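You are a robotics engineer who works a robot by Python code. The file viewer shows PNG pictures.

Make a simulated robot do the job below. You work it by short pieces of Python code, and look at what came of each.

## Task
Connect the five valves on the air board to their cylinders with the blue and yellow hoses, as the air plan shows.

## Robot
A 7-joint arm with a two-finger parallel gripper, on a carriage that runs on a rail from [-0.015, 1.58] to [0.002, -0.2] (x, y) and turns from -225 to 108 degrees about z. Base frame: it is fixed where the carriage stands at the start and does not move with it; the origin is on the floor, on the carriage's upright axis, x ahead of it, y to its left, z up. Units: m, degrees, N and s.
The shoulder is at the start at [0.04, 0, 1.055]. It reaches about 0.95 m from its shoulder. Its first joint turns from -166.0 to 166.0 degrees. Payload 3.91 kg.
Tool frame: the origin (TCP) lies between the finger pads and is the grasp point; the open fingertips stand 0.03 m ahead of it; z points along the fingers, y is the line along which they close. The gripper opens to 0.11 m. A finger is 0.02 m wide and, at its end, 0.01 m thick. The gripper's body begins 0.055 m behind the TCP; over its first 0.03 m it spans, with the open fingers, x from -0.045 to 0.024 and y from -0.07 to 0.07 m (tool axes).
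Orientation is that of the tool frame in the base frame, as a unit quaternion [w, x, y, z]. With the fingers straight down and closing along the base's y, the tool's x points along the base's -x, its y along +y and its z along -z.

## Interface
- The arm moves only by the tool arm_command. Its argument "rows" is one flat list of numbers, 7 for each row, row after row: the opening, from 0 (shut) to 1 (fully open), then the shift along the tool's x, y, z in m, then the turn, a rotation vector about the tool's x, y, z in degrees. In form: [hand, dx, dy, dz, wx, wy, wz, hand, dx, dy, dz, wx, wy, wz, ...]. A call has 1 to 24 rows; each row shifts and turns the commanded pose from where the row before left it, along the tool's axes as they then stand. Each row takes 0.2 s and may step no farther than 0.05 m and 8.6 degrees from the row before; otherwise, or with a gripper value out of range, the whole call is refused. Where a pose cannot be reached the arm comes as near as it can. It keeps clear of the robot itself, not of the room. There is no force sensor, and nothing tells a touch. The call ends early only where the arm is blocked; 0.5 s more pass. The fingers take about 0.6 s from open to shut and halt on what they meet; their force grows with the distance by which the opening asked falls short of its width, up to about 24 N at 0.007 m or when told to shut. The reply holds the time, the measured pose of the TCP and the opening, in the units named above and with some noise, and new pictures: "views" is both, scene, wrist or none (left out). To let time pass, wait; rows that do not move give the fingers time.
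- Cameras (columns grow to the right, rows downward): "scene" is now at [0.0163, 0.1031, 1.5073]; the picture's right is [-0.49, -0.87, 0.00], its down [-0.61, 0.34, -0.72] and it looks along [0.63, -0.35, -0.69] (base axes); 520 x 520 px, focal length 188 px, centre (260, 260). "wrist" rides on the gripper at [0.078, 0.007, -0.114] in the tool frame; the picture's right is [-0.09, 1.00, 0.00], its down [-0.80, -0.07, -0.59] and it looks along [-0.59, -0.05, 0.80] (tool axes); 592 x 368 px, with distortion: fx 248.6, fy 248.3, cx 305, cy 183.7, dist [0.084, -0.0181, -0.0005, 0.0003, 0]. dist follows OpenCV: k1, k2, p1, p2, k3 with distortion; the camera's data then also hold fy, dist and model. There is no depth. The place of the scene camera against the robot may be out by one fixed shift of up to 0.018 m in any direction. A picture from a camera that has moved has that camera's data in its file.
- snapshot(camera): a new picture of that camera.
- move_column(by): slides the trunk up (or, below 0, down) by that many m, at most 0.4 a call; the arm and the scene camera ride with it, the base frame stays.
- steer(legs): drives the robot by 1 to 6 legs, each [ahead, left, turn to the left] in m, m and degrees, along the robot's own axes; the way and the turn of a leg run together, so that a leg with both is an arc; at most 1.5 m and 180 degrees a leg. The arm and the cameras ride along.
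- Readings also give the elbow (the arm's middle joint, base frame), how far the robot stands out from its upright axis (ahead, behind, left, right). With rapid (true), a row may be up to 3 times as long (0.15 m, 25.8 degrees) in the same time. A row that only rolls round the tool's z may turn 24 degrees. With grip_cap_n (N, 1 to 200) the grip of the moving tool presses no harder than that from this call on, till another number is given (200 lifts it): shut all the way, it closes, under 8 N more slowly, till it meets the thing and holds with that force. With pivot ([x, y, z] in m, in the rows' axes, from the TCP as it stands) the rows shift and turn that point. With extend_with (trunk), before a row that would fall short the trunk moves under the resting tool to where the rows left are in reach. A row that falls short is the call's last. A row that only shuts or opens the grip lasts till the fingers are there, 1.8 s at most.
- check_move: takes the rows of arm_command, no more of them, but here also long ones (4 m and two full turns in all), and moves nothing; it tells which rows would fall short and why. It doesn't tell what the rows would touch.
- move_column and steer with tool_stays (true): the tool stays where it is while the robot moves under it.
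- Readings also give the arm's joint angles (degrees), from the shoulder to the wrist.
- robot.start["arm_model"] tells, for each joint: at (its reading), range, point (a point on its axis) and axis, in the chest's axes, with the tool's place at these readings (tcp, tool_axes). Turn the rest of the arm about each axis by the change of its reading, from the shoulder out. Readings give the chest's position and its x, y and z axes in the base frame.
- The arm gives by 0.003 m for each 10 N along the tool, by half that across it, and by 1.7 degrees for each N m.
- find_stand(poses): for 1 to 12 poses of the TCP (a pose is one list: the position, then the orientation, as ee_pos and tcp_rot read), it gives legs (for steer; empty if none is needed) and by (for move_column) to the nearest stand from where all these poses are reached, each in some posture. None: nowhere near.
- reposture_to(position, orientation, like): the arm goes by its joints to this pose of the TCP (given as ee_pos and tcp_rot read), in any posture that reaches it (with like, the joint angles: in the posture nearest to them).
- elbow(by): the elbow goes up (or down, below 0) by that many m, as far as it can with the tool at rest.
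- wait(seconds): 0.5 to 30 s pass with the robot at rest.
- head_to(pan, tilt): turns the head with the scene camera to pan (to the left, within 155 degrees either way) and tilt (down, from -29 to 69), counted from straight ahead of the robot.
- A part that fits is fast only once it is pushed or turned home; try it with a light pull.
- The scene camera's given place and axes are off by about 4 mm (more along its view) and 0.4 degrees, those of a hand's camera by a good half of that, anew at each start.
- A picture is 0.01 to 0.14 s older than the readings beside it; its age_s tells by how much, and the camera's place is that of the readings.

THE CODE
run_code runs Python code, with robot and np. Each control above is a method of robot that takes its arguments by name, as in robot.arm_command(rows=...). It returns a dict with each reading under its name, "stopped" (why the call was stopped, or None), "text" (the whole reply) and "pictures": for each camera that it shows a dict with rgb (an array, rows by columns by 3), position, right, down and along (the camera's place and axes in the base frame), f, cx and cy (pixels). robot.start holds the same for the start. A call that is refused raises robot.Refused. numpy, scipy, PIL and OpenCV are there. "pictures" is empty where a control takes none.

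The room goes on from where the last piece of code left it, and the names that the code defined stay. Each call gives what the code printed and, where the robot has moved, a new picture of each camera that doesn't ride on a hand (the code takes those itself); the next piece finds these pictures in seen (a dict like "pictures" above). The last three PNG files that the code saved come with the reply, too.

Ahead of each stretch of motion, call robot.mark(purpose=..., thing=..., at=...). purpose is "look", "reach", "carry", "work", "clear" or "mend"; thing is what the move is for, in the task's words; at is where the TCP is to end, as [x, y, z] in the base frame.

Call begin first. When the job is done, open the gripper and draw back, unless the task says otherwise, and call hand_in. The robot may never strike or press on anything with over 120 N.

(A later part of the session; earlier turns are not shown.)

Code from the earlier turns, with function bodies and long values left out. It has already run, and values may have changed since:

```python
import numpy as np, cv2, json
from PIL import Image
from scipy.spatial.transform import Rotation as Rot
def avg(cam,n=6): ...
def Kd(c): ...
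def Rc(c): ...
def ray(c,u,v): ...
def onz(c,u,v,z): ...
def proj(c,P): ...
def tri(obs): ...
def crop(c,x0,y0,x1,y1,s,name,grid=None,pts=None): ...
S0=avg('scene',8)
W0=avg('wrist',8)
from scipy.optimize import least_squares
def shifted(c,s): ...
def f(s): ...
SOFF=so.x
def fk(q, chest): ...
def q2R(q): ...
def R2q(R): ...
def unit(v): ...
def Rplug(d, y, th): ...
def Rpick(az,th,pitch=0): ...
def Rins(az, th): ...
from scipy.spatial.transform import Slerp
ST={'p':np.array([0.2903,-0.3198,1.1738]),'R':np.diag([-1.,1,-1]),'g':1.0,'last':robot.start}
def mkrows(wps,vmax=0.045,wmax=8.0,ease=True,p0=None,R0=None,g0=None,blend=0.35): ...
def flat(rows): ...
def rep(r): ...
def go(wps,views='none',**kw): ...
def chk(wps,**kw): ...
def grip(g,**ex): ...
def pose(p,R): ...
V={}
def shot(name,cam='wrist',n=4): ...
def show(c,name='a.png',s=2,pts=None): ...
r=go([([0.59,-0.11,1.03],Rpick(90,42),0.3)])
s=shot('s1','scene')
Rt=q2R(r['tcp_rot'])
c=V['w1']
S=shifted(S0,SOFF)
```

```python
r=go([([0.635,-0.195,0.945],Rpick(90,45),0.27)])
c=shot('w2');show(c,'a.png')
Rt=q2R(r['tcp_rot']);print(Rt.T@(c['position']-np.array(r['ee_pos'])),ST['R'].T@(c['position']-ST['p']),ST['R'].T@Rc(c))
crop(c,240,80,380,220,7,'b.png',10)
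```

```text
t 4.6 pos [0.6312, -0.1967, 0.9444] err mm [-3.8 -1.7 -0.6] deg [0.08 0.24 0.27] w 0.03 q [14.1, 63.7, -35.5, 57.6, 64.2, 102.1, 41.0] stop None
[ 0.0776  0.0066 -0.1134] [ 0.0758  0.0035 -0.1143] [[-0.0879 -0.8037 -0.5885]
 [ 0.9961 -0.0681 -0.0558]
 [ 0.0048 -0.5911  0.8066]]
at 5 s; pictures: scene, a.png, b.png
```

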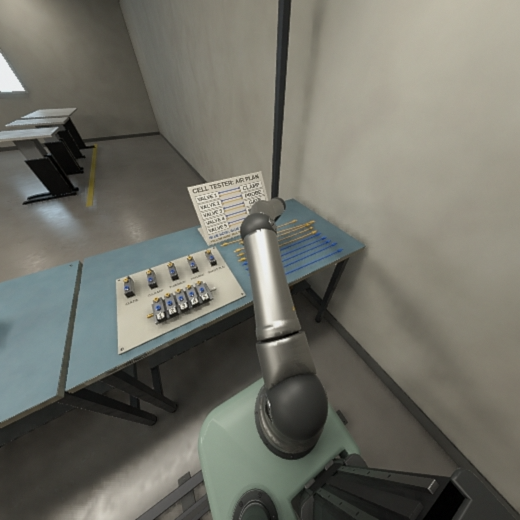

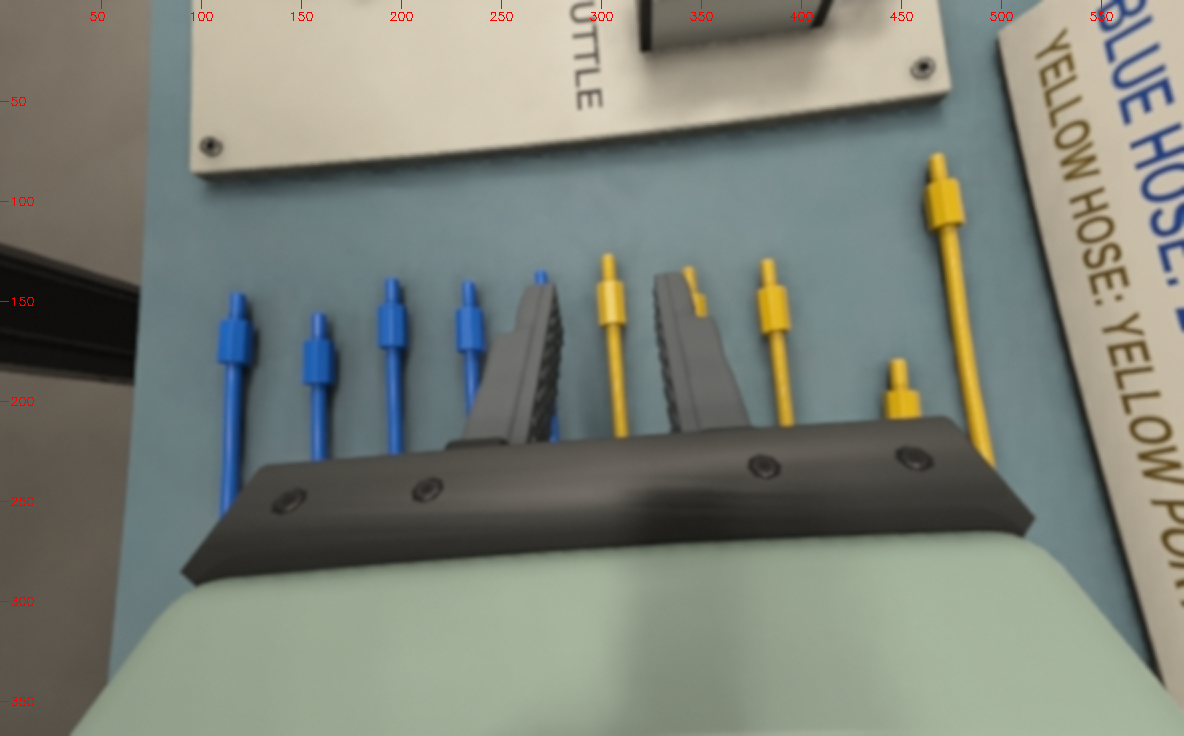

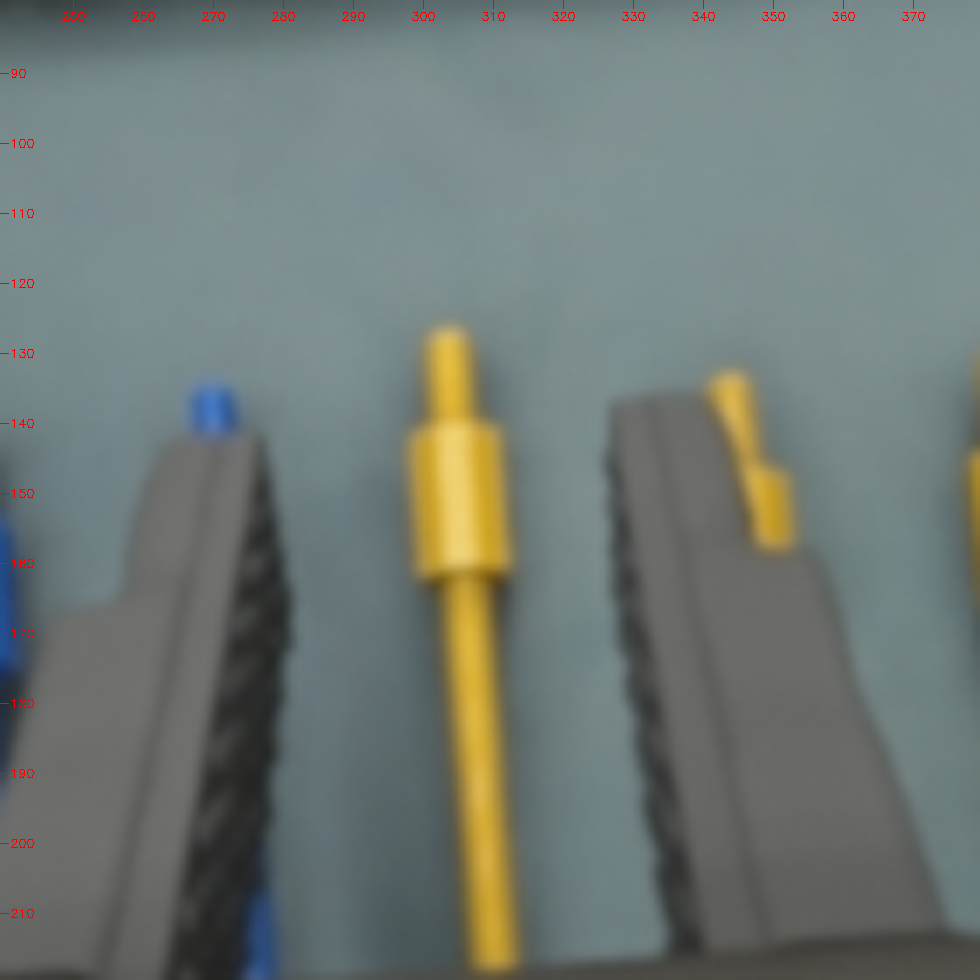

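```python
print(r['text'])
for k in('w1','w2'):
    q=V[k]['q'];ch=np.array(q['chest position']);p,R,pts=fk(q['joint angles'],ch)
    print(k,'fk',p,'read',q['ee_pos'],'cmd',V[k]['cmd'][0],'chest',ch,q['chest axes'],q['robot x, y, heading'],np.degrees(Rot.from_matrix(R@V[k]['cmd'][1].T).as_rotvec()))
c=V['w2']
crop(c,85,50,135,100,14,'a.png',10);crop(c,440,15,500,125,9,'b.png',10)
for i in range(3):
    s=robot.snapshot(camera='wrist');print(s['pictures']['wrist']['position'],s['taken'])
```

```text
time_s: 4.6
ee_pos: [0.6312, -0.1967, 0.9444]
tcp_rot: [-0.273, 0.652, 0.654, 0.269]
width: 0.03
joint angles: [14.1, 63.7, -35.5, 57.6, 64.2, 102.1, 41.0]
elbow: [0.3786, -0.106, 1.1988]
joints allow a turn about the tool's z of: [130.0, -220.0]
trunk travel left (down, up): [-0.5, 0.09]
robot x, y, heading: [0.0021, 0.0002, -0.2]
stands out: [0.688, 0.209, 1.791, 0.411]
chest position: [0.0004, -0.0002, 1.0543]
chest axes: [[1.0, 0.0, 0.0001], [0.0, 1.0, 0.0], [-0.0001, 0.0, 1.0]]
head pan, tilt: [-29.2, 43.9]
w1 fk [ 0.5895 -0.1107  1.0289] read [0.5892, -0.1115, 1.0301] cmd [ 0.59 -0.11  1.03] chest [0.0003 0.     1.0542] [[1.0, 0.0, 0.0002], [0.0, 1.0, -0.0002], [-0.0002, 0.0002, 1.0]] [0.0021, 0.0002, -0.2] [0.064  0.1832 0.0329]
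w2 fk [ 0.6322 -0.1961  0.9432] read [0.6312, -0.1967, 0.9444] cmd [ 0.635 -0.195  0.945] chest [ 0.0004 -0.0002  1.0543] [[1.0, 0.0, 0.0001], [0.0, 1.0, 0.0], [-0.0001, 0.0, 1.0]] [0.0021, 0.0002, -0.2] [0.2085 0.249  0.1817]
[ 0.6385 -0.2222  1.0794] 
[ 0.6385 -0.2222  1.0794] 
[ 0.6385 -0.2222  1.0794]
at 5 s; pictures: a.png, b.png
```

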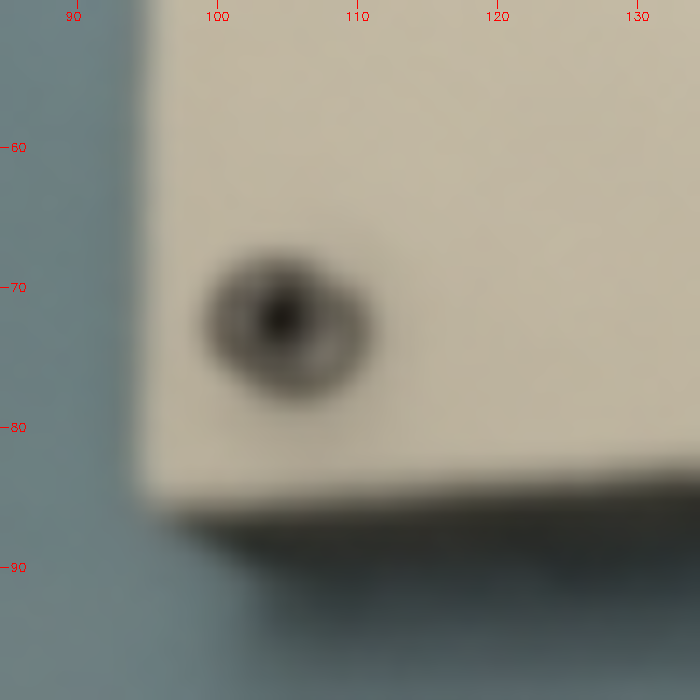

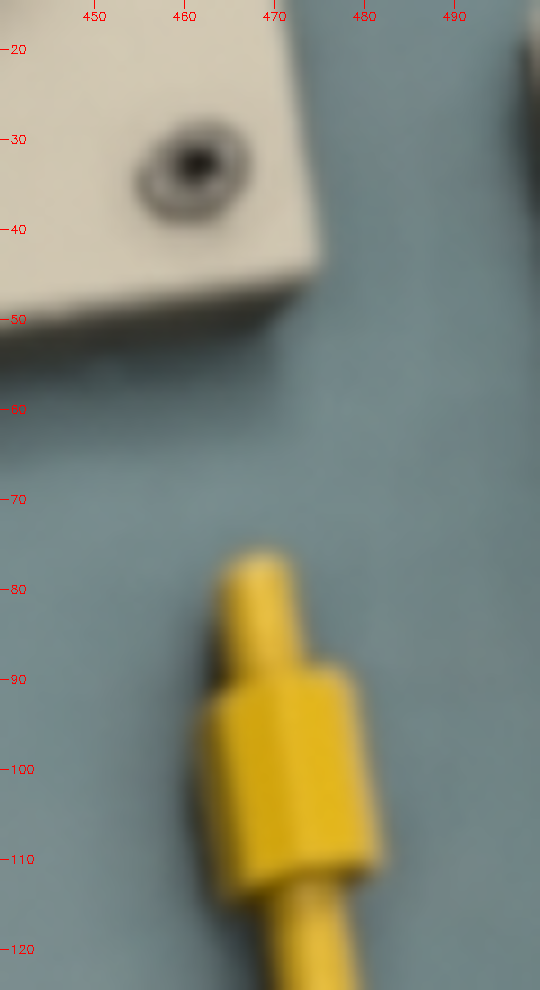

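```python
CP=np.array([0.078,0.007,-0.114]);
CR=np.array([[-0.0889,-0.8021,-0.5905],[0.996,-0.071,-0.0535],[0.001,-0.593,0.8053]]);u_,s_,v_=np.linalg.svd(CR);CR=u_@v_
W0['q']=robot.start;W0['cam']='wrist';V['w0']=W0;S0['cam']='scene';V['s0']=S0
def toolpose(c):
    q=c['q'];p1=np.array(q['ee_pos']);R1=q2R(q['tcp_rot'])
    R2=Rc(c)@CR.T;p2=np.array(c['position'])-R2@CP
    return p1,R1,p2,R2
for k in('w0','w1','w2'):
    p1,R1,p2,R2=toolpose(V[k]);p3,R3,_=fk(V[k]['q']['joint angles'],np.array(V[k]['q']['chest position']))
    print(k,p1,p2,p3,np.degrees(Rot.from_matrix(R2@R1.T).as_rotvec()),np.degrees(Rot.from_matrix(R3@R1.T).as_rotvec()))
def darkc(c,u,v,r=2.5):
    im=cv2.GaussianBlur(c['rgb'].astype(np.float32).max(2),(0,0),0.7)
    for it in range(5):
        yy,xx=np.mgrid[-r:r+.01:.25,-r:r+.01:.25];m=xx**2+yy**2<=r*r
        a=cv2.remap(im,(u+xx).astype(np.float32),(v+yy).astype(np.float32),cv2.INTER_CUBIC)
        w=np.clip((a[m].min()*.4+a[m].max()*.6)-a,0,None)*m;u+=(w*xx).sum()/w.sum();v+=(w*yy).sum()/w.sum()
    return round(float(u),2),round(float(v),2)
OB=[]
def ob(v,n,u,w,s=0.4): OB.append((v,n,u,w,s))
for v,n,u,w in [('w1','scrA',196,179),('w1','scrB',468.5,154.3),('w2','scrA',104.6,72.2),('w2','scrB',461.4,32.7),('w1','v5b',230.7,50.5),('w1','v5y',264.5,47),('w1','v4b',229.4,20),('w1','v4y',262.7,16.5),('w1','Pb',371.7,45.5),('w1','Py',412.7,39.8),('w1','Sb',380.7,116.4),('w1','Sy',424.2,111.4)]:
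    q=darkc(V[v],u,w);print(v,n,q);ob(v,n,*q,0.25)
for v,n,u,w,s in [('w0','scrA',448.9,136.4,.4),('w0','v5b',537.8,173.8,.6),('w0','v4b',563.5,172,.6),('w0','v5y',527.8,191.7,.5),('w0','v4y',552.3,189.7,.5),
 ('w1','cA',188.5,189.3,.6),('w2','cA',94.3,86.2,.6),('w0','cA',442.3,130,.7),('w1','cB',480,163.2,.6),('w2','cB',475.5,44.3,.6),
 ('w1','Y5t',475.7,187.6,.5),('w2','Y5t',468,76.3,.5),('w2','B4t',233.5,139.8,.6),('w0','B4t',396.7,189,.6),('w2','B5t',269.8,134.6,.6),('w0','B5t',396.2,200.9,.6),
 ('s0','scrA',241.8,293.3,.5),('s0','scrB',213.3,247.4,.5),('s0','v5b',201.3,289.4,.5),('s0','v5y',198.2,282,.5),('s0','v4b',191,293.6,.5),('s0','v4y',188.2,286.1,.5),('s0','Sy',207.8,251,.5),('s0','Sb',211.1,256.8,.5),('s0','Py',189,257.4,.5),('s0','Pb',191.9,263.9,.5)]: ob(v,n,u,w,s)
MNT=np.zeros(6);SC=np.zeros(6);DV={}
def tp(c):
    p1,R1,p2,R2=toolpose(c);R=Rot.from_matrix([R1,R2]).mean().as_matrix();return (p1+p2)/2,R
def cam(k,mnt=None,dv=None,sc=None):
    c=V[k] if isinstance(k,str) else k;o=dict(c)
    if c['cam']=='wrist':
        m=MNT if mnt is None else mnt
        if dv is None: dv=DV.get(k,np.zeros(6)) if isinstance(k,str) else np.zeros(6)
        if 'tp' not in c: c['tp']=tp(c)
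        p,R=c['tp'];p=p+dv[:3];R=Rot.from_rotvec(dv[3:]).as_matrix()@R
        o['position']=p+R@(CP+m[:3]);M=R@Rot.from_rotvec(m[3:]).as_matrix()@CR;o['tool']=(p,R)
    else:
        m=SC if sc is None else sc;o['position']=np.array(c['position'])+m[:3];M=Rc(c)@Rot.from_rotvec(m[3:]).as_matrix()
    o['right'],o['down'],o['along']=M.T;return o
def camtool(m=None):
    m=MNT if m is None else m;o=dict(W0);o['position']=CP+m[:3];o['right'],o['down'],o['along']=(Rot.from_rotvec(m[3:]).as_matrix()@CR).T;return o
ct=camtool()
for w,L,Rr in[(0.11,(214.5,146.5),(391.5,130.7)),(0.03,(276.3,141.7),(326.7,136.7))]:
    print(proj(ct,[[0.01,-w/2,.03],[0.01,w/2,.03],[-0.01,-w/2,.03],[-0.01,w/2,.03]]).ravel(),L,Rr)
crop(W0,190,120,240,190,12,'a.png',10,proj(ct,[[0.01,-.055,.03],[-0.01,-.055,.03]]));crop(W0,370,110,420,180,12,'b.png',10,proj(ct,[[0.01,.055,.03],[-0.01,.055,.03]]))
```

```text
w0 [ 0.2903 -0.3197  1.1742] [ 0.2906 -0.3214  1.1737] [ 0.2904 -0.3199  1.1737] [ 0.1811 -0.053  -0.0505] [ 0.1348  0.113  -0.1392]
w1 [ 0.5892 -0.1115  1.0301] [ 0.5891 -0.1133  1.0294] [ 0.5895 -0.1107  1.0289] [-0.0655 -0.0874 -0.059 ] [ 0.0814  0.1092 -0.0001]
w2 [ 0.6312 -0.1967  0.9444] [ 0.6312 -0.1964  0.9437] [ 0.6322 -0.1961  0.9432] [ 0.0724 -0.1311 -0.0901] [ 0.1307  0.0119 -0.0924]
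w1 scrA (196.42, 179.34)
w1 scrB (468.6, 154.66)
w2 scrA (104.68, 72.27)
w2 scrB (461.42, 32.84)
w1 v5b (230.59, 50.56)
w1 v5y (264.44, 47.13)
w1 v4b (229.34, 19.97)
w1 v4y (262.61, 16.49)
w1 Pb (371.73, 45.55)
w1 Py (412.9, 39.78)
w1 Sb (380.74, 116.43)
w1 Sy (424.3, 111.57)
[217.3198 142.0086 393.7053 127.4935 226.2727 168.488  389.7552 156.0557] (214.5, 146.5) (391.5, 130.7)
[280.0545 137.2974 327.7072 133.3839 284.4746 164.2413 328.6901 160.8818] (276.3, 141.7) (326.7, 136.7)
at 5 s; pictures: a.png, b.png
```

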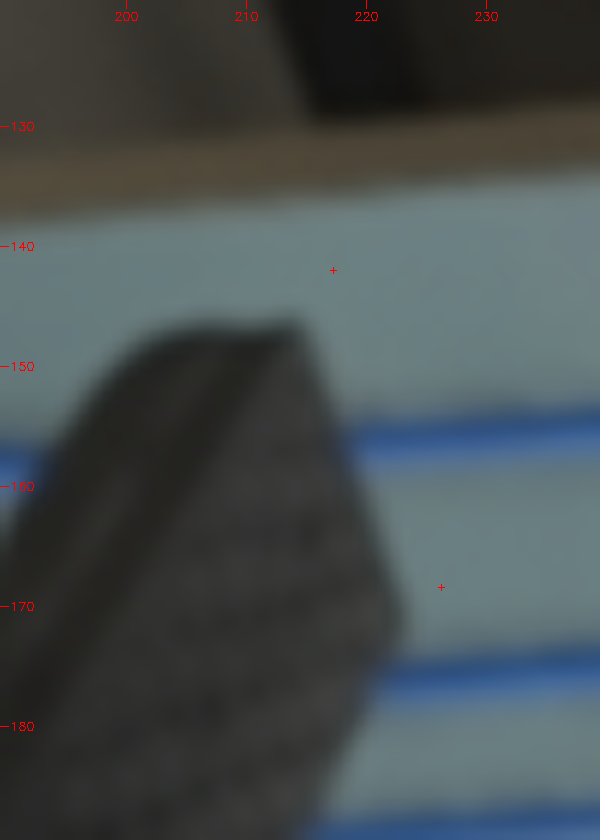

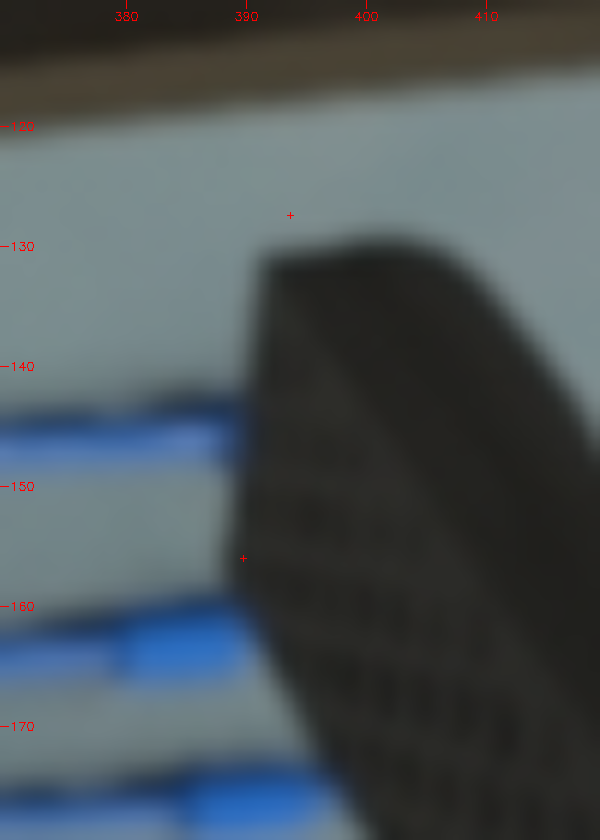

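```python
FOB=[(0.11,1,-1,214.3,146.2),(0.11,-1,-1,223,171),(0.11,1,1,391.2,130.6),(0.11,-1,1,388.2,158.5),(0.0297,1,-1,276.5,141.7),(0.0297,1,1,326.7,136.7),(0.0297,-1,-1,281.3,167)]
PT={}
def fproj(c,P):
    X=(np.atleast_2d(P)-c['position'])@np.array([c['right'],c['down'],c['along']]).T
    x=X[:,0]/X[:,2];y=X[:,1]/X[:,2];d=c.get('dist',np.zeros(5));r2=x*x+y*y;k=1+d[0]*r2+d[1]*r2*r2
    xd=x*k+2*d[2]*x*y+d[3]*(r2+2*x*x);yd=y*k+d[2]*(r2+2*y*y)+2*d[3]*x*y
    return np.c_[c['f']*xd+c['cx'],c.get('fy',c['f'])*yd+c['cy']]
def BA(extra=None,verbose=True):
    global MNT,SC,FG
    vs=sorted({o[0] for o in OB if V[o[0]]['cam']=='wrist'});ns=sorted({o[1] for o in OB})
    for n in ns:
        if n not in PT:
            oo=[(cam(o[0]),o[2],o[3]) for o in OB if o[1]==n]
            PT[n]=tri(oo)[0] if len(oo)>1 else onz(*oo[0],0.9)
    x0=np.r_[MNT,SC,np.zeros(3),np.concatenate([DV.get(v,np.zeros(6)) for v in vs]),np.concatenate([PT[n] for n in ns])]
    byv={v:[o for o in OB if o[0]==v] for v in {o[0] for o in OB}}
    def un(x):
        dv={v:x[15+6*i:21+6*i] for i,v in enumerate(vs)};b=15+6*len(vs)
        return x[:6],x[6:12],x[12:15],dv,{n:x[b+3*i:b+3*i+3] for i,n in enumerate(ns)}
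    def f(x,det=False):
        m,sc,fg,dv,pt=un(x);out=[];D=[]
        for v,oo in byv.items():
            c=cam(v,m,dv.get(v),sc);e=fproj(c,np.array([pt[o[1]] for o in oo]))-np.array([o[2:4] for o in oo])
            out.append((e/np.array([[o[4]] for o in oo])).ravel())
            if det: D+=[(o[0],o[1],np.round(k,2)) for o,k in zip(oo,e) if np.linalg.norm(k)>2.2*o[4]]
        ct=camtool(m);F=np.array(FOB)
        e=fproj(ct,np.c_[F[:,1]*(0.01+fg[0]),F[:,2]*(F[:,0]/2+fg[1]),np.full(len(F),0.03+fg[2])])-F[:,3:5]
        out.append(e.ravel()/0.5)
        out+=[m[:3]/0.0016,m[3:]/np.radians(0.2),sc[:3]/0.011,sc[3:]/np.radians(0.3),fg/0.0007]
        for v in vs: out+=[dv[v][:3]/0.0006,dv[v][3:]/np.radians(0.08)]
        if extra: out.append(np.array(extra(pt)))
        return D if det else np.concatenate(out)
    so=least_squares(f,x0,x_scale=1e-3,loss='soft_l1',f_scale=2.0)
    MNT,SC,FG,dv,pt=un(so.x);DV.update(dv);PT.update(pt)
    C=np.linalg.pinv(so.jac.T@so.jac);sd=un(np.sqrt(np.diag(C)))
    print('cost',round(so.cost,1),'n',len(so.fun)-len(x0),'mnt',MNT[:3]*1e3,np.degrees(MNT[3:]),'sd',sd[0][:3]*1e3,'\nscene',SC[:3]*1e3,np.degrees(SC[3:]),'fg',FG*1e3)
    if verbose:
        for n in ns: print(n,pt[n],np.round(sd[4][n]*1e3,1))
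        print({v:np.round(dv[v][:3]*1e3,1) for v in vs})
    print('outliers',f(so.x,True))
def ex1(p):
    return [(p['scrA'][2]-p['scrB'][2])/2e-4,(p['cA'][2]-p['cB'][2])/2e-4]+[(p[a][2]-p['v5b'][2])/1e-4 for a in('v5y','v4b','v4y')]+[(p[a][2]-p['Sy'][2])/1e-4 for a in('Sb','Py','Pb')]+[(p[a][2]-p['Y5t'][2])/5e-4 for a in('B4t','B5t')]
BA(ex1)
```

```text
cost 13.1 n 55 mnt [ 2.4151  0.9646 -0.4176] [-0.3252 -0.1029  0.0239] sd [0.5959 0.4257 0.8876] 
scene [ -7.1673  -7.7304 -11.0985] [-0.2467  0.1613  0.0779] fg [-0.2658  0.9501 -0.3936]
B4t [ 0.5628 -0.1393  0.856 ] [0.8 1.  1.8]
B5t [ 0.5977 -0.1368  0.856 ] [0.8 1.  1.8]
Pb [0.6711 0.0695 0.9007] [1.1 2.1 2.2]
Py [0.7174 0.0701 0.9007] [1.4 2.1 2.2]
Sb [ 0.6721 -0.019   0.9007] [1.  1.4 2.2]
Sy [ 0.7184 -0.0185  0.9007] [1.3 1.4 2.2]
Y5t [ 0.7813 -0.0995  0.856 ] [1.4 1.1 1.8]
cA [ 0.4307 -0.0766  0.8578] [1.  1.2 1.6]
cB [ 0.7902 -0.071   0.8578] [1.5 1.2 1.6]
scrA [ 0.4427 -0.0648  0.8607] [0.7 1.1 1.4]
scrB [ 0.778  -0.0603  0.8608] [1.2 1.1 1.4]
v4b [0.5057 0.1149 0.9094] [0.9 1.7 1.4]
v4y [0.5457 0.1154 0.9094] [0.8 1.7 1.4]
v5b [0.5062 0.0748 0.9094] [0.8 1.5 1.4]
v5y [0.5463 0.0753 0.9094] [0.8 1.5 1.4]
{'w0': array([0. , 0.4, 0.2]), 'w1': array([-0.6, -0. , -0. ]), 'w2': array([ 0.6, -0.4, -0.1])}
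outliers []
at 5 s; pictures: none, as the robot has not moved
```

```python
from scipy.spatial import ConvexHull
from scipy.ndimage import map_coordinates
DIM=dict(Lt=0.013,Ls=0.020,Rs=0.0062,Rt=0.003)
def chroma(c,col):
    a=c['rgb'].astype(float)
    return (a[...,0]*.6+a[...,1]*.4-a[...,2]) if col=='y' else (a[...,2]-a[...,0]*.6-a[...,1]*.4)
def basis(d):
    a=np.cross(d,[0.3,0.2,1.] if abs(d[2])<.8 else [1,0.1,0]);a/=np.linalg.norm(a);return a,np.cross(d,a)
def outline(c,parts,step=1.2):
    # parts: list of (P0,P1,r); returns part idx, s(0..1), radial unit vector, 2D normal
    hulls=[];S=[]
    for i,(P0,P1,r) in enumerate(parts):
        d=unit(P1-P0);a,b=basis(d);t=np.linspace(0,2*np.pi,64,endpoint=False);U=np.outer(np.cos(t),a)+np.outer(np.sin(t),b)
        X=np.r_[P0+r*U,P1+r*U];ss=np.r_[np.zeros(64),np.ones(64)];UU=np.r_[U,U];x=fproj(c,X);h=ConvexHull(x);hulls.append(h.equations);v=h.vertices
        acc=0
        for k in range(len(v)):
            i0,i1=v[k],v[(k+1)%len(v)];e=x[i1]-x[i0];L=np.linalg.norm(e);n=np.array([e[1],-e[0]])/max(L,1e-9)
            while acc<L:
                f=acc/L;S.append((i,ss[i0]*(1-f)+ss[i1]*f,UU[i0]*(1-f)+UU[i1]*f,n,x[i0]+f*e));acc+=step
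            acc-=L
    keep=[s for s in S if all(j==s[0] or (hulls[j][:,:2]@s[4]+hulls[j][:,2]).max()>1.6 for j in range(len(parts)))]
    # drop points close to a corner
    X=np.array([s[4] for s in keep]);N=np.array([s[3] for s in keep]);D=np.linalg.norm(X[:,None]-X[None],axis=2);ok=((D<1.7)*(1-N@N.T)).max(1)<0.45
    return [s for s,o in zip(keep,ok) if o]
def edges(ch,x,n,rng):
    t=np.arange(-rng-2.5,rng+2.51,0.125);P=x[:,None]+t[None,:,None]*n[:,None]
    v=map_coordinates(ch,[P[...,1],P[...,0]],order=3,prefilter=False,mode='nearest')
    g=v[:,:-8]-v[:,8:];tt=t[4:-4];w=np.exp(-.5*(tt/(rng*1.5))**2)*(np.abs(tt)<=rng);k=(g*w).argmax(1);off=[];st=[]
    for i,kk in enumerate(k):
        a=slice(max(kk-14,0),kk+15);gg=np.clip(g[i,a]-0.35*g[i,kk],0,None);off.append((gg*tt[a]).sum()/max(gg.sum(),1e-9));st.append(g[i,kk])
    return np.array(off),np.array(st)
from scipy.ndimage import spline_filter
def plugparts(T,d,D=None,hose=0.008):
    D=D or DIM;return [(T,T-d*D['Lt'],D['Rt']),(T-d*D['Lt'],T-d*(D['Lt']+D['Ls']),D['Rs']),(T-d*(D['Lt']+D['Ls']),T-d*(D['Lt']+D['Ls']+hose),D['Rt'])]
def fingermask(ct,w,x,X):
    # True where the 3D points X (tool frame) are hidden by the fingers or the body
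    hid=np.zeros(len(X),bool);o=ct['position']
    for s in(-1,1):
        for lo,hi in[([-.0105,w/2-.0003,-.06],[.0105,w/2+.011,.0305]),([-.012,w/2+.005,-.06],[.012,w/2+.02,.012])]:
            lo=np.array(lo);hi=np.array(hi)
            if s<0: lo[1],hi[1]=-hi[1],-lo[1]
            dd=X-o;t0=(lo-o)/dd;t1=(hi-o)/dd;tn=np.minimum(t0,t1).max(1);tf=np.maximum(t0,t1).min(1);hid|=(tn<tf)&(tn<1)
    return hid|(x[:,1]>219-(x[:,0]-300)*0.07-2)
def fitplug(cs,T,d,col,prior=None,dims=False,rngs=(5,3,2,1.5,1.2),name=None,bias=0.0,thr=9,verbose=True):
    T=np.array(T,float);d=unit(d);chs=[spline_filter(chroma(c,col)) for c in cs];D=dict(DIM)
    for rng in rngs:
        data=[];parts=plugparts(T,d,D)
        for c,ch in zip(cs,chs):
            S=[s for s in outline(c,parts) if not(s[0]==2 and (s[1]>.97 or s[1]<.03))];x=np.array([s[4] for s in S]);n=np.array([s[3] for s in S])
            I=np.array([s[0] for s in S]);ss=np.array([s[1] for s in S]);U=np.array([s[2] for s in S])
            off,st=edges(ch,x,n,rng);ok=(st>thr)&(x[:,0]>3)&(x[:,1]>3)&(x[:,0]<c['rgb'].shape[1]-4)
            if 'tool' in c:
                X=np.array([parts[i][0]*(1-s)+parts[i][1]*s+parts[i][2]*u for i,s,u in zip(I,ss,U)]);p,R=c['tool']
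                ok&=~fingermask(camtool(),c.get('w',c['q']['width']),x,(X-p)@R)
            data.append((c,I[ok],ss[ok],U[ok],n[ok],(x+n*off[:,None])[ok]))
        a,b=basis(d)
        def un(z):
            Rz=Rot.from_rotvec(a*z[3]+b*z[4]).as_matrix();DD=dict(D)
            if dims: DD={k:D[k]+z[5+i] for i,k in enumerate(('Lt','Ls','Rs','Rt'))}
            return T+z[:3],Rz,DD
        def f(z):
            T2,Rz,DD=un(z);d2=Rz@d;pp=plugparts(T2,d2,DD);P0=np.array([q[0] for q in pp]);P1=np.array([q[1] for q in pp]);rr=np.array([q[2] for q in pp]);out=[]
            for c,I,ss,U,n,e in data:
                X=P0[I]*(1-ss[:,None])+P1[I]*ss[:,None]+rr[I,None]*(U@Rz.T)
                out.append((((fproj(c,X)-e)*n).sum(1)+bias)/0.35)
            out.append(z[:3]/0.05);out.append(z[3:5]/1.)
            if prior: out.append(np.array(prior(T2,d2)))
            return np.concatenate(out)
        so=least_squares(f,np.zeros(9 if dims else 5),x_scale=np.r_[[1e-3]*3,[.03]*2,[1e-3]*4][:9 if dims else 5],loss='soft_l1')
        T,Rz,D=un(so.x);d=Rz@d
    if name:
        ims=[]
        for (c,I,ss,U,n,e) in data:
            m=fproj(c,T-d*0.018)[0];x0,y0=int(m[0])-45,int(m[1])-45;s=6
            im=cv2.warpAffine(c['rgb'],np.array([[s,0,(-x0+.5)*s-.5],[0,s,(-y0+.5)*s-.5]]),(90*s,90*s),flags=cv2.INTER_CUBIC)
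            for q in outline(c,plugparts(T,d,D)): cv2.circle(im,tuple(int(round(k)) for k in((q[4]-[x0,y0]+.5)*s-.5)),1,(255,0,0),-1)
            for q in e: cv2.circle(im,tuple(int(round(k)) for k in((q-[x0,y0]+.5)*s-.5)),1,(0,255,0),-1)
            ims.append(im)
        Image.fromarray(np.hstack(ims)).save(name)
    if verbose: print('T',T,'d',d,'az %.1f pitch %.1f'%(np.degrees(np.arctan2(d[1],d[0])),-np.degrees(np.arcsin(d[2]))),'n',[len(q[1]) for q in data],'rms %.2f'%(0.35*np.sqrt(np.mean(so.fun**2))),{k:round(v*1e3,2) for k,v in D.items()} if dims else '')
    return T,d
ZP=0.856
flatp=lambda T,d:[(T[2]-ZP)/2e-5,d[2]/1e-3]
c=cam('w2');H={}
for k,(u,v) in dict(B1=(118.5,145.5),B2=(159,156),B3=(195.5,139),B4=(233.5,140),Y1=(303.3,126.3),Y3=(383.5,129),Y5=(468,76.3),Y4=(448.5,179)).items():
    H[k]=fitplug([c],onz(c,u,v,ZP),[0,1,0],k[0].lower(),flatp,dims=k not in('B4','Y4'),rngs=(2,1.5,1.2),name={'Y1':'a.png','B2':'b.png'}.get(k))
```

```text
T [ 0.4537 -0.138   0.856 ] d [ 0.0115  0.9999 -0.    ] az 89.3 pitch 0.0 n [66] rms 0.16 {'Lt': np.float64(13.83), 'Ls': np.float64(18.82), 'Rs': np.float64(5.86), 'Rt': np.float64(2.75)}
T [ 0.4916 -0.1502  0.856 ] d [-0.0185  0.9998 -0.    ] az 91.1 pitch 0.0 n [67] rms 0.14 {'Lt': np.float64(13.87), 'Ls': np.float64(19.02), 'Rs': np.float64(5.76), 'Rt': np.float64(2.83)}
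T [ 0.5262 -0.1361  0.856 ] d [-0.0101  0.9999 -0.    ] az 90.6 pitch 0.0 n [62] rms 0.14 {'Lt': np.float64(13.77), 'Ls': np.float64(18.26), 'Rs': np.float64(5.78), 'Rt': np.float64(2.96)}
T [ 0.5629 -0.1404  0.856 ] d [-0.0136  0.9999  0.    ] az 90.8 pitch -0.0 n [42] rms 0.31 
T [ 0.6301 -0.1333  0.856 ] d [-0.0095  1.     -0.    ] az 90.5 pitch 0.0 n [64] rms 0.10 {'Lt': np.float64(14.01), 'Ls': np.float64(17.61), 'Rs': np.float64(5.87), 'Rt': np.float64(2.84)}
T [ 0.7032 -0.1423  0.856 ] d [-0.0153  0.9999 -0.    ] az 90.9 pitch 0.0 n [68] rms 0.13 {'Lt': np.float64(13.92), 'Ls': np.float64(17.96), 'Rs': np.float64(5.81), 'Rt': np.float64(2.83)}
T [ 0.7809 -0.1011  0.856 ] d [-0.0123  0.9999 -0.    ] az 90.7 pitch 0.0 n [71] rms 0.23 {'Lt': np.float64(13.69), 'Ls': np.float64(17.51), 'Rs': np.float64(5.57), 'Rt': np.float64(2.69)}
T [ 0.7526 -0.1924  0.856 ] d [0.0457 0.999  0.    ] az 87.4 pitch -0.0 n [44] rms 0.35
at 5 s; pictures: b.png, a.png
```

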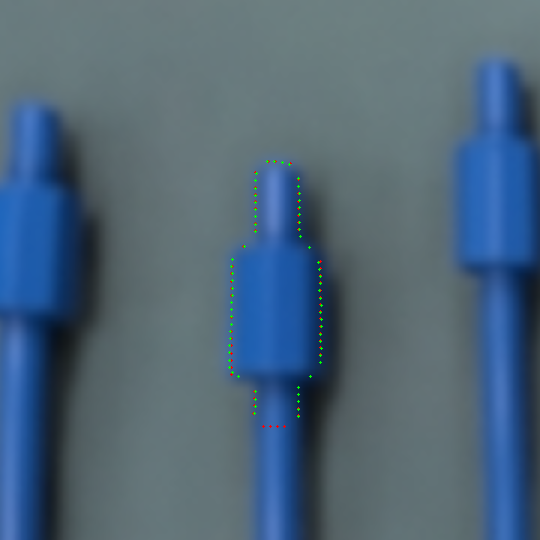

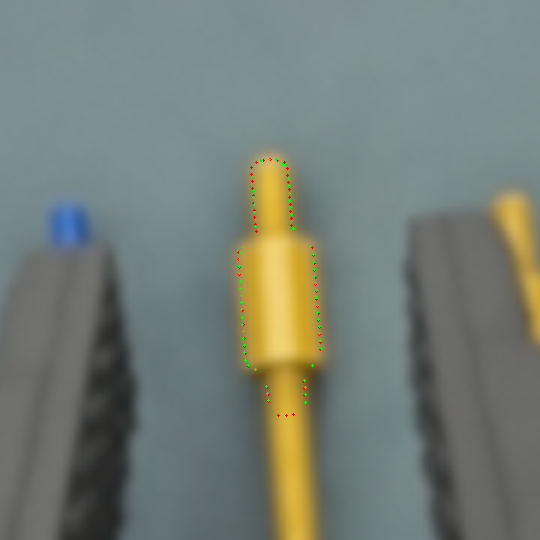

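```python
DIM.update(Lt=0.014,Ls=0.018,Rs=0.00587,Rt=0.00285)
def sync():
    r=ST['last'];ST['p']=np.array(r['ee_pos']);ST['R']=q2R(r['tcp_rot'])
def tip_t(th,dep=0.0053,ax=0.027):
    t=np.radians(th);return np.array([-0.0098,0,0.0297])+dep*np.array([np.cos(t),0,-np.sin(t)])+ax*np.array([np.sin(t),0,np.cos(t)])
def graspose(T,d,th=45,dep=0.0053,ax=0.027,y=None):
    R=Rplug(d,np.cross(d,[0,0,1.]) if y is None else y,th);return T-R@tip_t(th,dep,ax),R
T,d=H['Y1'];pg,Rg=graspose(T,d);print(pg)
cmd0=ST['p'].copy();sync();off=cmd0-ST['p']
r=go([(pg+[0,0,0.022],Rg,0.26)])
c=shot('w3');print(tp(c)[0]-ST['p'])
T3,d3=fitplug([cam('w3')],T,d,'y',flatp,dims=True,name='a.png')
T4,d4=fitplug([cam('w2'),cam('w3')],T,d,'y',None,dims=True,name='b.png');show(c,'c.png')
```

```text
[ 0.6305 -0.1744  0.8786]
t 5.6 pos [0.6328, -0.1746, 0.9006] err mm [ 2.3 -0.2 -0. ] deg [ 0.   -0.29 -0.49] w 0.0286 q [11.3, 65.2, -35.7, 62.3, 65.9, 97.6, 37.6] stop None
[ 0.0023 -0.0013 -0.0005]
T [ 0.631 -0.133  0.856] d [-0.0105  0.9999 -0.    ] az 90.6 pitch 0.0 n [88] rms 0.13 {'Lt': np.float64(13.74), 'Ls': np.float64(18.11), 'Rs': np.float64(5.92), 'Rt': np.float64(2.82)}
T [ 0.6272 -0.1073  0.7822] d [-0.0338  0.8289 -0.5584] az 92.3 pitch 33.9 n [62, 75] rms 0.36 {'Lt': np.float64(29.07), 'Ls': np.float64(27.45), 'Rs': np.float64(7.45), 'Rt': np.float64(3.77)}
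at 6 s; pictures: scene, a.png, b.png, c.png
```

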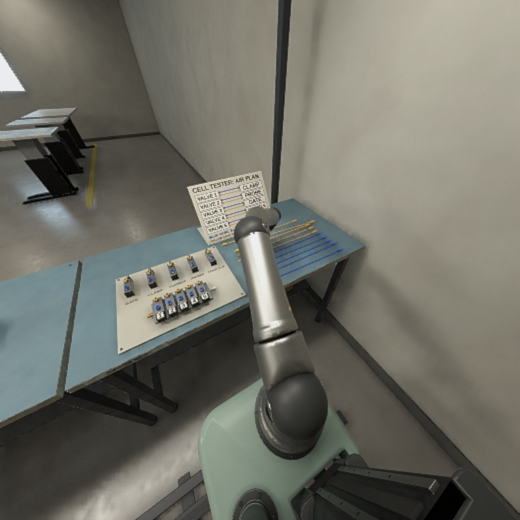

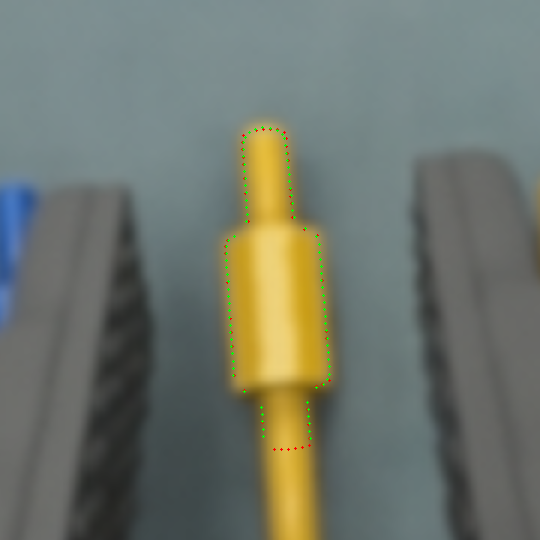

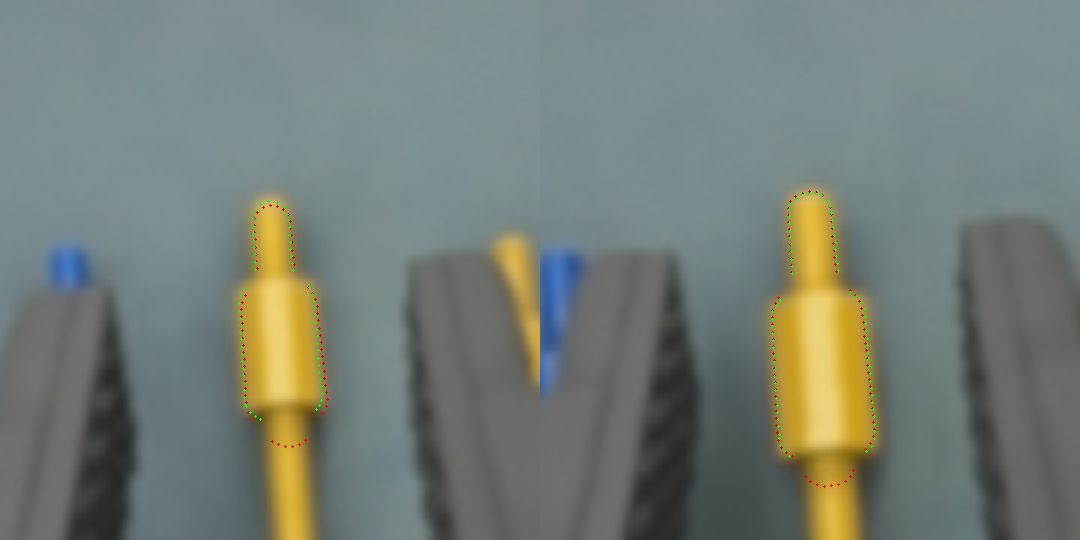

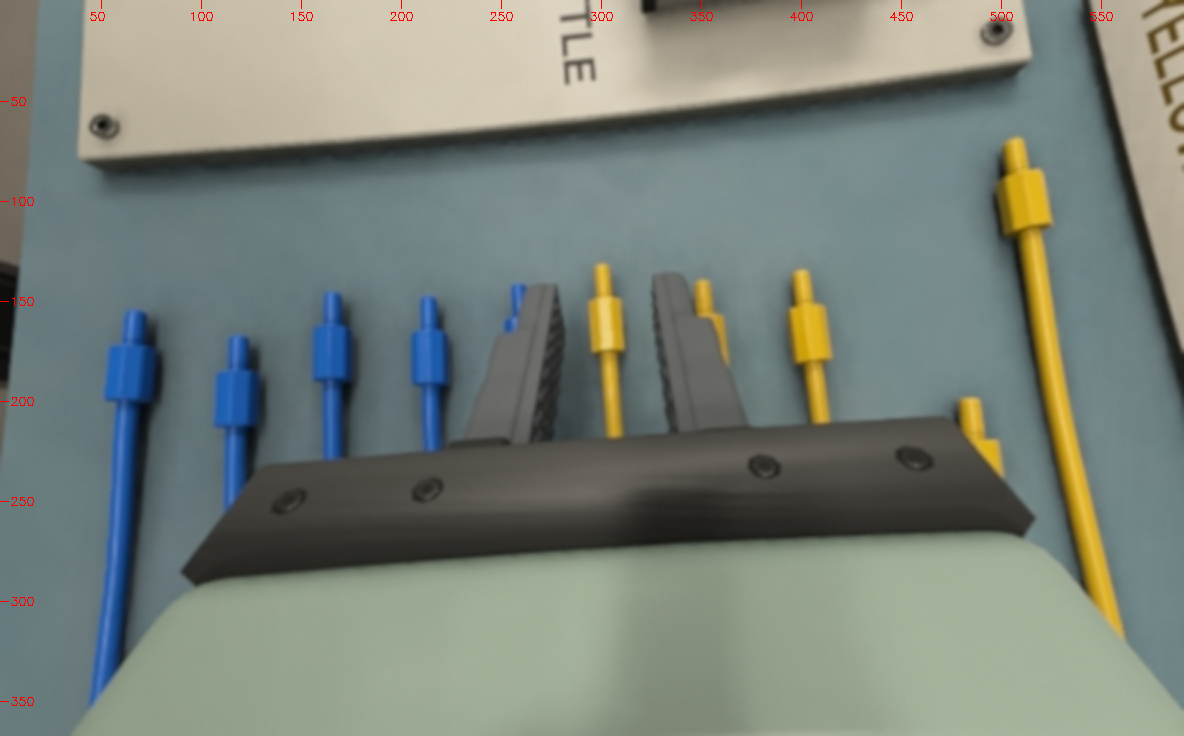

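```python
ST['p']=ST['p']+off;ST['R']=V['w2']['cmd'][1]@q2R(V['w2']['q']['tcp_rot']).T@ST['R']
rep(ST['last'])
for i in range(3):
    r=robot.wait(seconds=0.5);ST['last']=r;rep(r);c=shot('w3'+'abc'[i],n=2);print(toolpose(c)[2],darkc(c,51.5,62),darkc(c,497.5,15))
c=V['w3'];print(darkc(c,51.5,62),darkc(c,497.5,15))
```

```text
t 5.6 pos [0.6328, -0.1746, 0.9006] err mm [-1.5 -1.9 -0.6] deg [ 0.08 -0.05 -0.22] w 0.0286 q [11.3, 65.2, -35.7, 62.3, 65.9, 97.6, 37.6] stop None
t 6.1 pos [0.6328, -0.1746, 0.9009] err mm [-1.5 -1.9 -0.3] deg [-0.13 -0.05 -0.22] w 0.0286 q [11.3, 65.2, -35.7, 62.3, 65.9, 97.6, 37.6] stop None
[ 0.6327 -0.1766  0.8999] (51.21, 61.93) (498.37, 14.19)
t 6.6 pos [0.6328, -0.1746, 0.9009] err mm [-1.5 -1.9 -0.3] deg [-0.13 -0.05 -0.22] w 0.0286 q [11.3, 65.2, -35.7, 62.3, 65.9, 97.6, 37.6] stop None
[ 0.6327 -0.1767  0.9   ] (51.24, 61.96) (498.42, 14.24)
t 7.1 pos [0.6328, -0.1746, 0.9009] err mm [-1.5 -1.9 -0.3] deg [-0.13 -0.05 -0.22] w 0.0286 q [11.3, 65.2, -35.7, 62.3, 65.9, 97.6, 37.6] stop None
[ 0.6327 -0.1767  0.8999] (51.23, 62.0) (498.46, 14.2)
(50.87, 61.81) (498.48, 13.96)
at 7 s; pictures: scene
```

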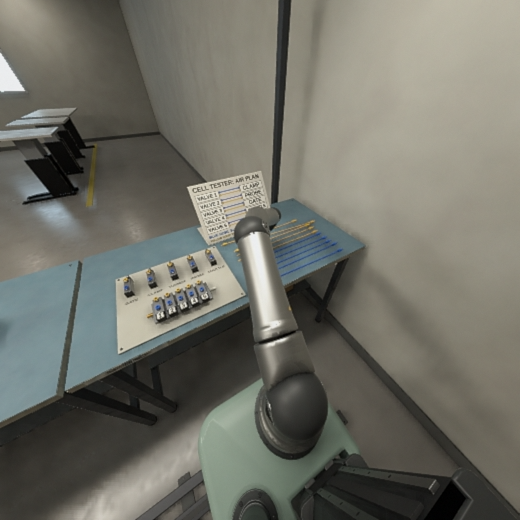

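```python
c=V['w3c']
ob('w3c','scrA',51.23,61.97,.25);ob('w3c','scrB',498.44,14.2,.25)
for k in('B1','B2','B3','B4','Y1','Y3','Y5'):
    for v in('w2','w3c'):
        cc=cam(v);T,d=fitplug([cc],*H[k],k[0].lower(),flatp,rngs=(3,2,1.5,1.2),verbose=False)
        if not(k=='B4' and v=='w2'): ob(v,k+'s',*fproj(cc,T-d*0.018)[0],0.2)
    H[k]=T,d
def ex2(p): return ex1(p)+[(p[k+'s'][2]-p['Y5t'][2])/2e-4 for k in('B1','B2','B3','B4','Y1','Y3','Y5')]
BA(ex2)
c=cam('w3c');p,R=c['tool'];print('tool',p,'plug in hand',R.T@(PT['Y1s']-p),'apex',p+R@np.array([-0.0098,0,0.0297]))
```

```text
cost 14.6 n 71 mnt [ 2.322   0.8314 -0.4181] [-0.3613 -0.0658  0.    ] sd [0.5811 0.4034 0.879 ] 
scene [ -7.9901  -6.9623 -10.5599] [-0.2425  0.1522  0.0746] fg [-0.2687  0.9472 -0.3474]
B1s [ 0.4532 -0.1556  0.8547] [1.1 0.8 1.5]
B2s [ 0.4919 -0.168   0.8547] [0.9 0.8 1.5]
B3s [ 0.5264 -0.1536  0.8547] [0.7 0.8 1.5]
B4s [ 0.563  -0.158   0.8547] [0.6 0.7 1.5]
B4t [ 0.563  -0.1388  0.8548] [0.7 1.  1.5]
B5t [ 0.5981 -0.1362  0.8547] [0.7 1.  1.6]
Pb [0.6716 0.0704 0.9001] [1.  2.  2.2]
Py [0.7181 0.0711 0.9001] [1.3 2.  2.2]
Sb [ 0.6726 -0.0184  0.9001] [0.9 1.3 2.2]
Sy [ 0.7191 -0.0179  0.9001] [1.2 1.3 2.2]
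Y1s [ 0.6307 -0.1508  0.8547] [0.5 0.7 1.5]
Y3s [ 0.7043 -0.1597  0.8547] [0.7 0.7 1.5]
Y5s [ 0.7821 -0.1184  0.8547] [1.2 0.9 1.5]
Y5t [ 0.7826 -0.0989  0.8547] [1.2 1.  1.5]
cA [ 0.4308 -0.0761  0.857 ] [1.  1.1 1.5]
cB [ 0.7912 -0.0705  0.857 ] [1.3 1.2 1.5]
scrA [ 0.4428 -0.0643  0.8601] [0.7 0.9 1.2]
scrB [ 0.7789 -0.0597  0.8601] [1.1 1.  1.2]
v4b [0.5058 0.1158 0.9089] [0.8 1.5 1.3]
v4y [0.5459 0.1164 0.9089] [0.8 1.5 1.3]
v5b [0.5063 0.0756 0.9089] [0.8 1.4 1.3]
v5y [0.5465 0.0761 0.9089] [0.7 1.4 1.3]
{'w0': array([0. , 0.4, 0.2]), 'w1': array([-0.4,  0.2, -0.1]), 'w2': array([ 1.1, -0.3, -0.4]), 'w3c': array([-0.5, -0.2,  0.2])}
outliers []
tool [ 0.6323 -0.1759  0.9007] plug in hand [-0.0145 -0.0018  0.0503] apex [ 0.6324 -0.1619  0.8727]
at 7 s; pictures: none, as the robot has not moved
```

```python
ZP=0.855
r=go([(ST['p']+[-0.0014,0.002,-0.023],None,0.25,0.02)])
r=grip(0.0)
c=shot('w4');cc=cam('w4');p,R=cc['tool']
T,d=fitplug([cc],*H['Y1'],'y',flatp,name='a.png');print('in hand',R.T@(T-p),R.T@d,tip_t(45))
T,d=fitplug([cc],T,d,'y',lambda T,d:[d[2]/1e-3],name='b.png');print('in hand',R.T@(T-p),R.T@d,tip_t(45))
```

```text
t 8.0 pos [0.6308, -0.1708, 0.8784] err mm [-2.1 -0.1  0.2] deg [ 0.16 -0.04 -0.03] w 0.0271 q [11.3, 66.8, -34.8, 62.8, 66.1, 95.9, 36.4] stop None
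t 8.6 pos [0.6313, -0.1716, 0.8781] err mm [-1.6 -0.9 -0.1] deg [ 0.34  0.14 -0.05] w 0.0109 q [11.5, 67.0, -34.7, 62.5, 66.1, 96.1, 36.6] stop None
T [ 0.6304 -0.1326  0.855 ] d [-0.0132  0.9999 -0.0001] az 90.8 pitch 0.0 n [52] rms 0.27 
in hand [ 0.012  -0.0002  0.0441] [ 0.7044 -0.0098  0.7098] [0.013 0.    0.045]
T [ 0.6304 -0.1331  0.8562] d [-0.0115  0.9999 -0.0001] az 90.7 pitch 0.0 n [54] rms 0.27 
in hand [ 0.0125 -0.0001  0.043 ] [ 0.7044 -0.0081  0.7098] [0.013 0.    0.045]
at 9 s; pictures: scene, a.png, b.png
```

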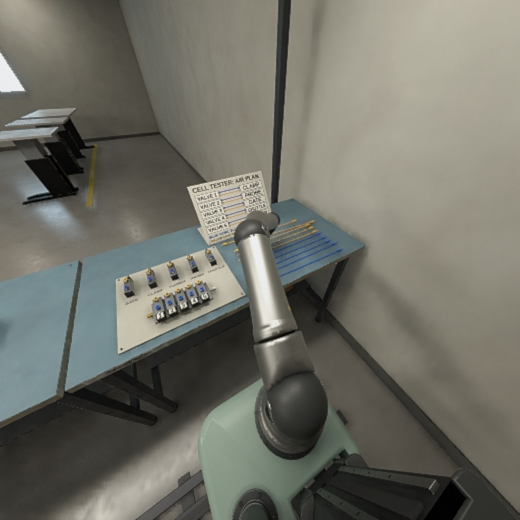

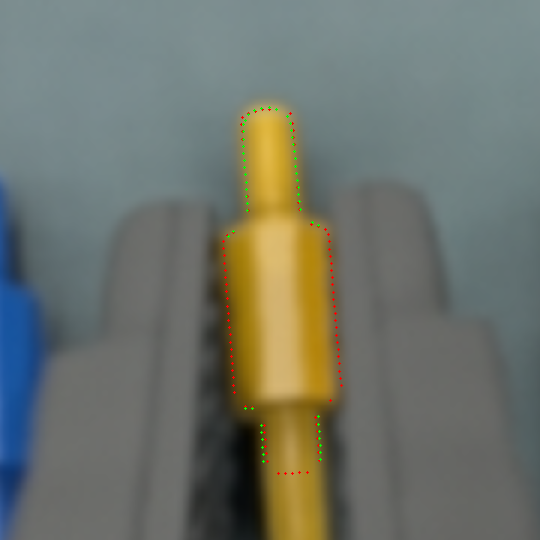

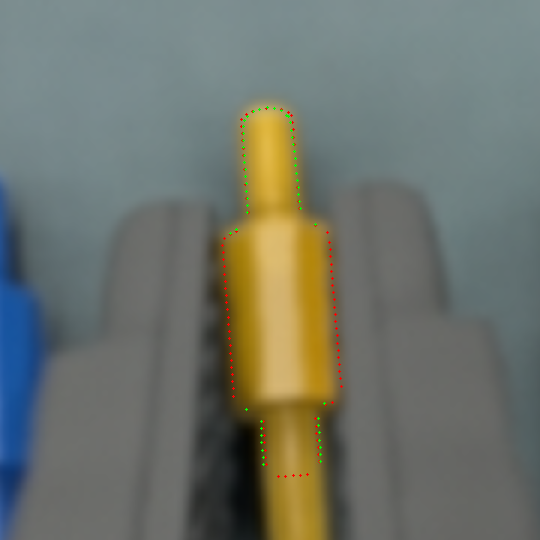

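```python
robot.mark(purpose='carry',thing='yellow hose, first end',at=[0.72,-0.02,0.96])
r=go([(ST['p']+[0,0.005,0.04],None,0,0.03),([0.65,-0.06,1.03],Rpick(90,45,55),0)])
c=shot('w5');show(c,'a.png');s=shot('s5','scene');crop(s,170,130,370,330,5,'b.png',20)
```

```text
t 11.1 pos [0.6497, -0.0602, 1.0308] err mm [-0.3 -0.2  0.8] deg [0.1 0.  0. ] w 0.0109 q [-31.0, 52.6, -63.2, 74.5, 37.3, 74.6, 62.0] stop None
at 11 s; pictures: scene, a.png, b.png
```

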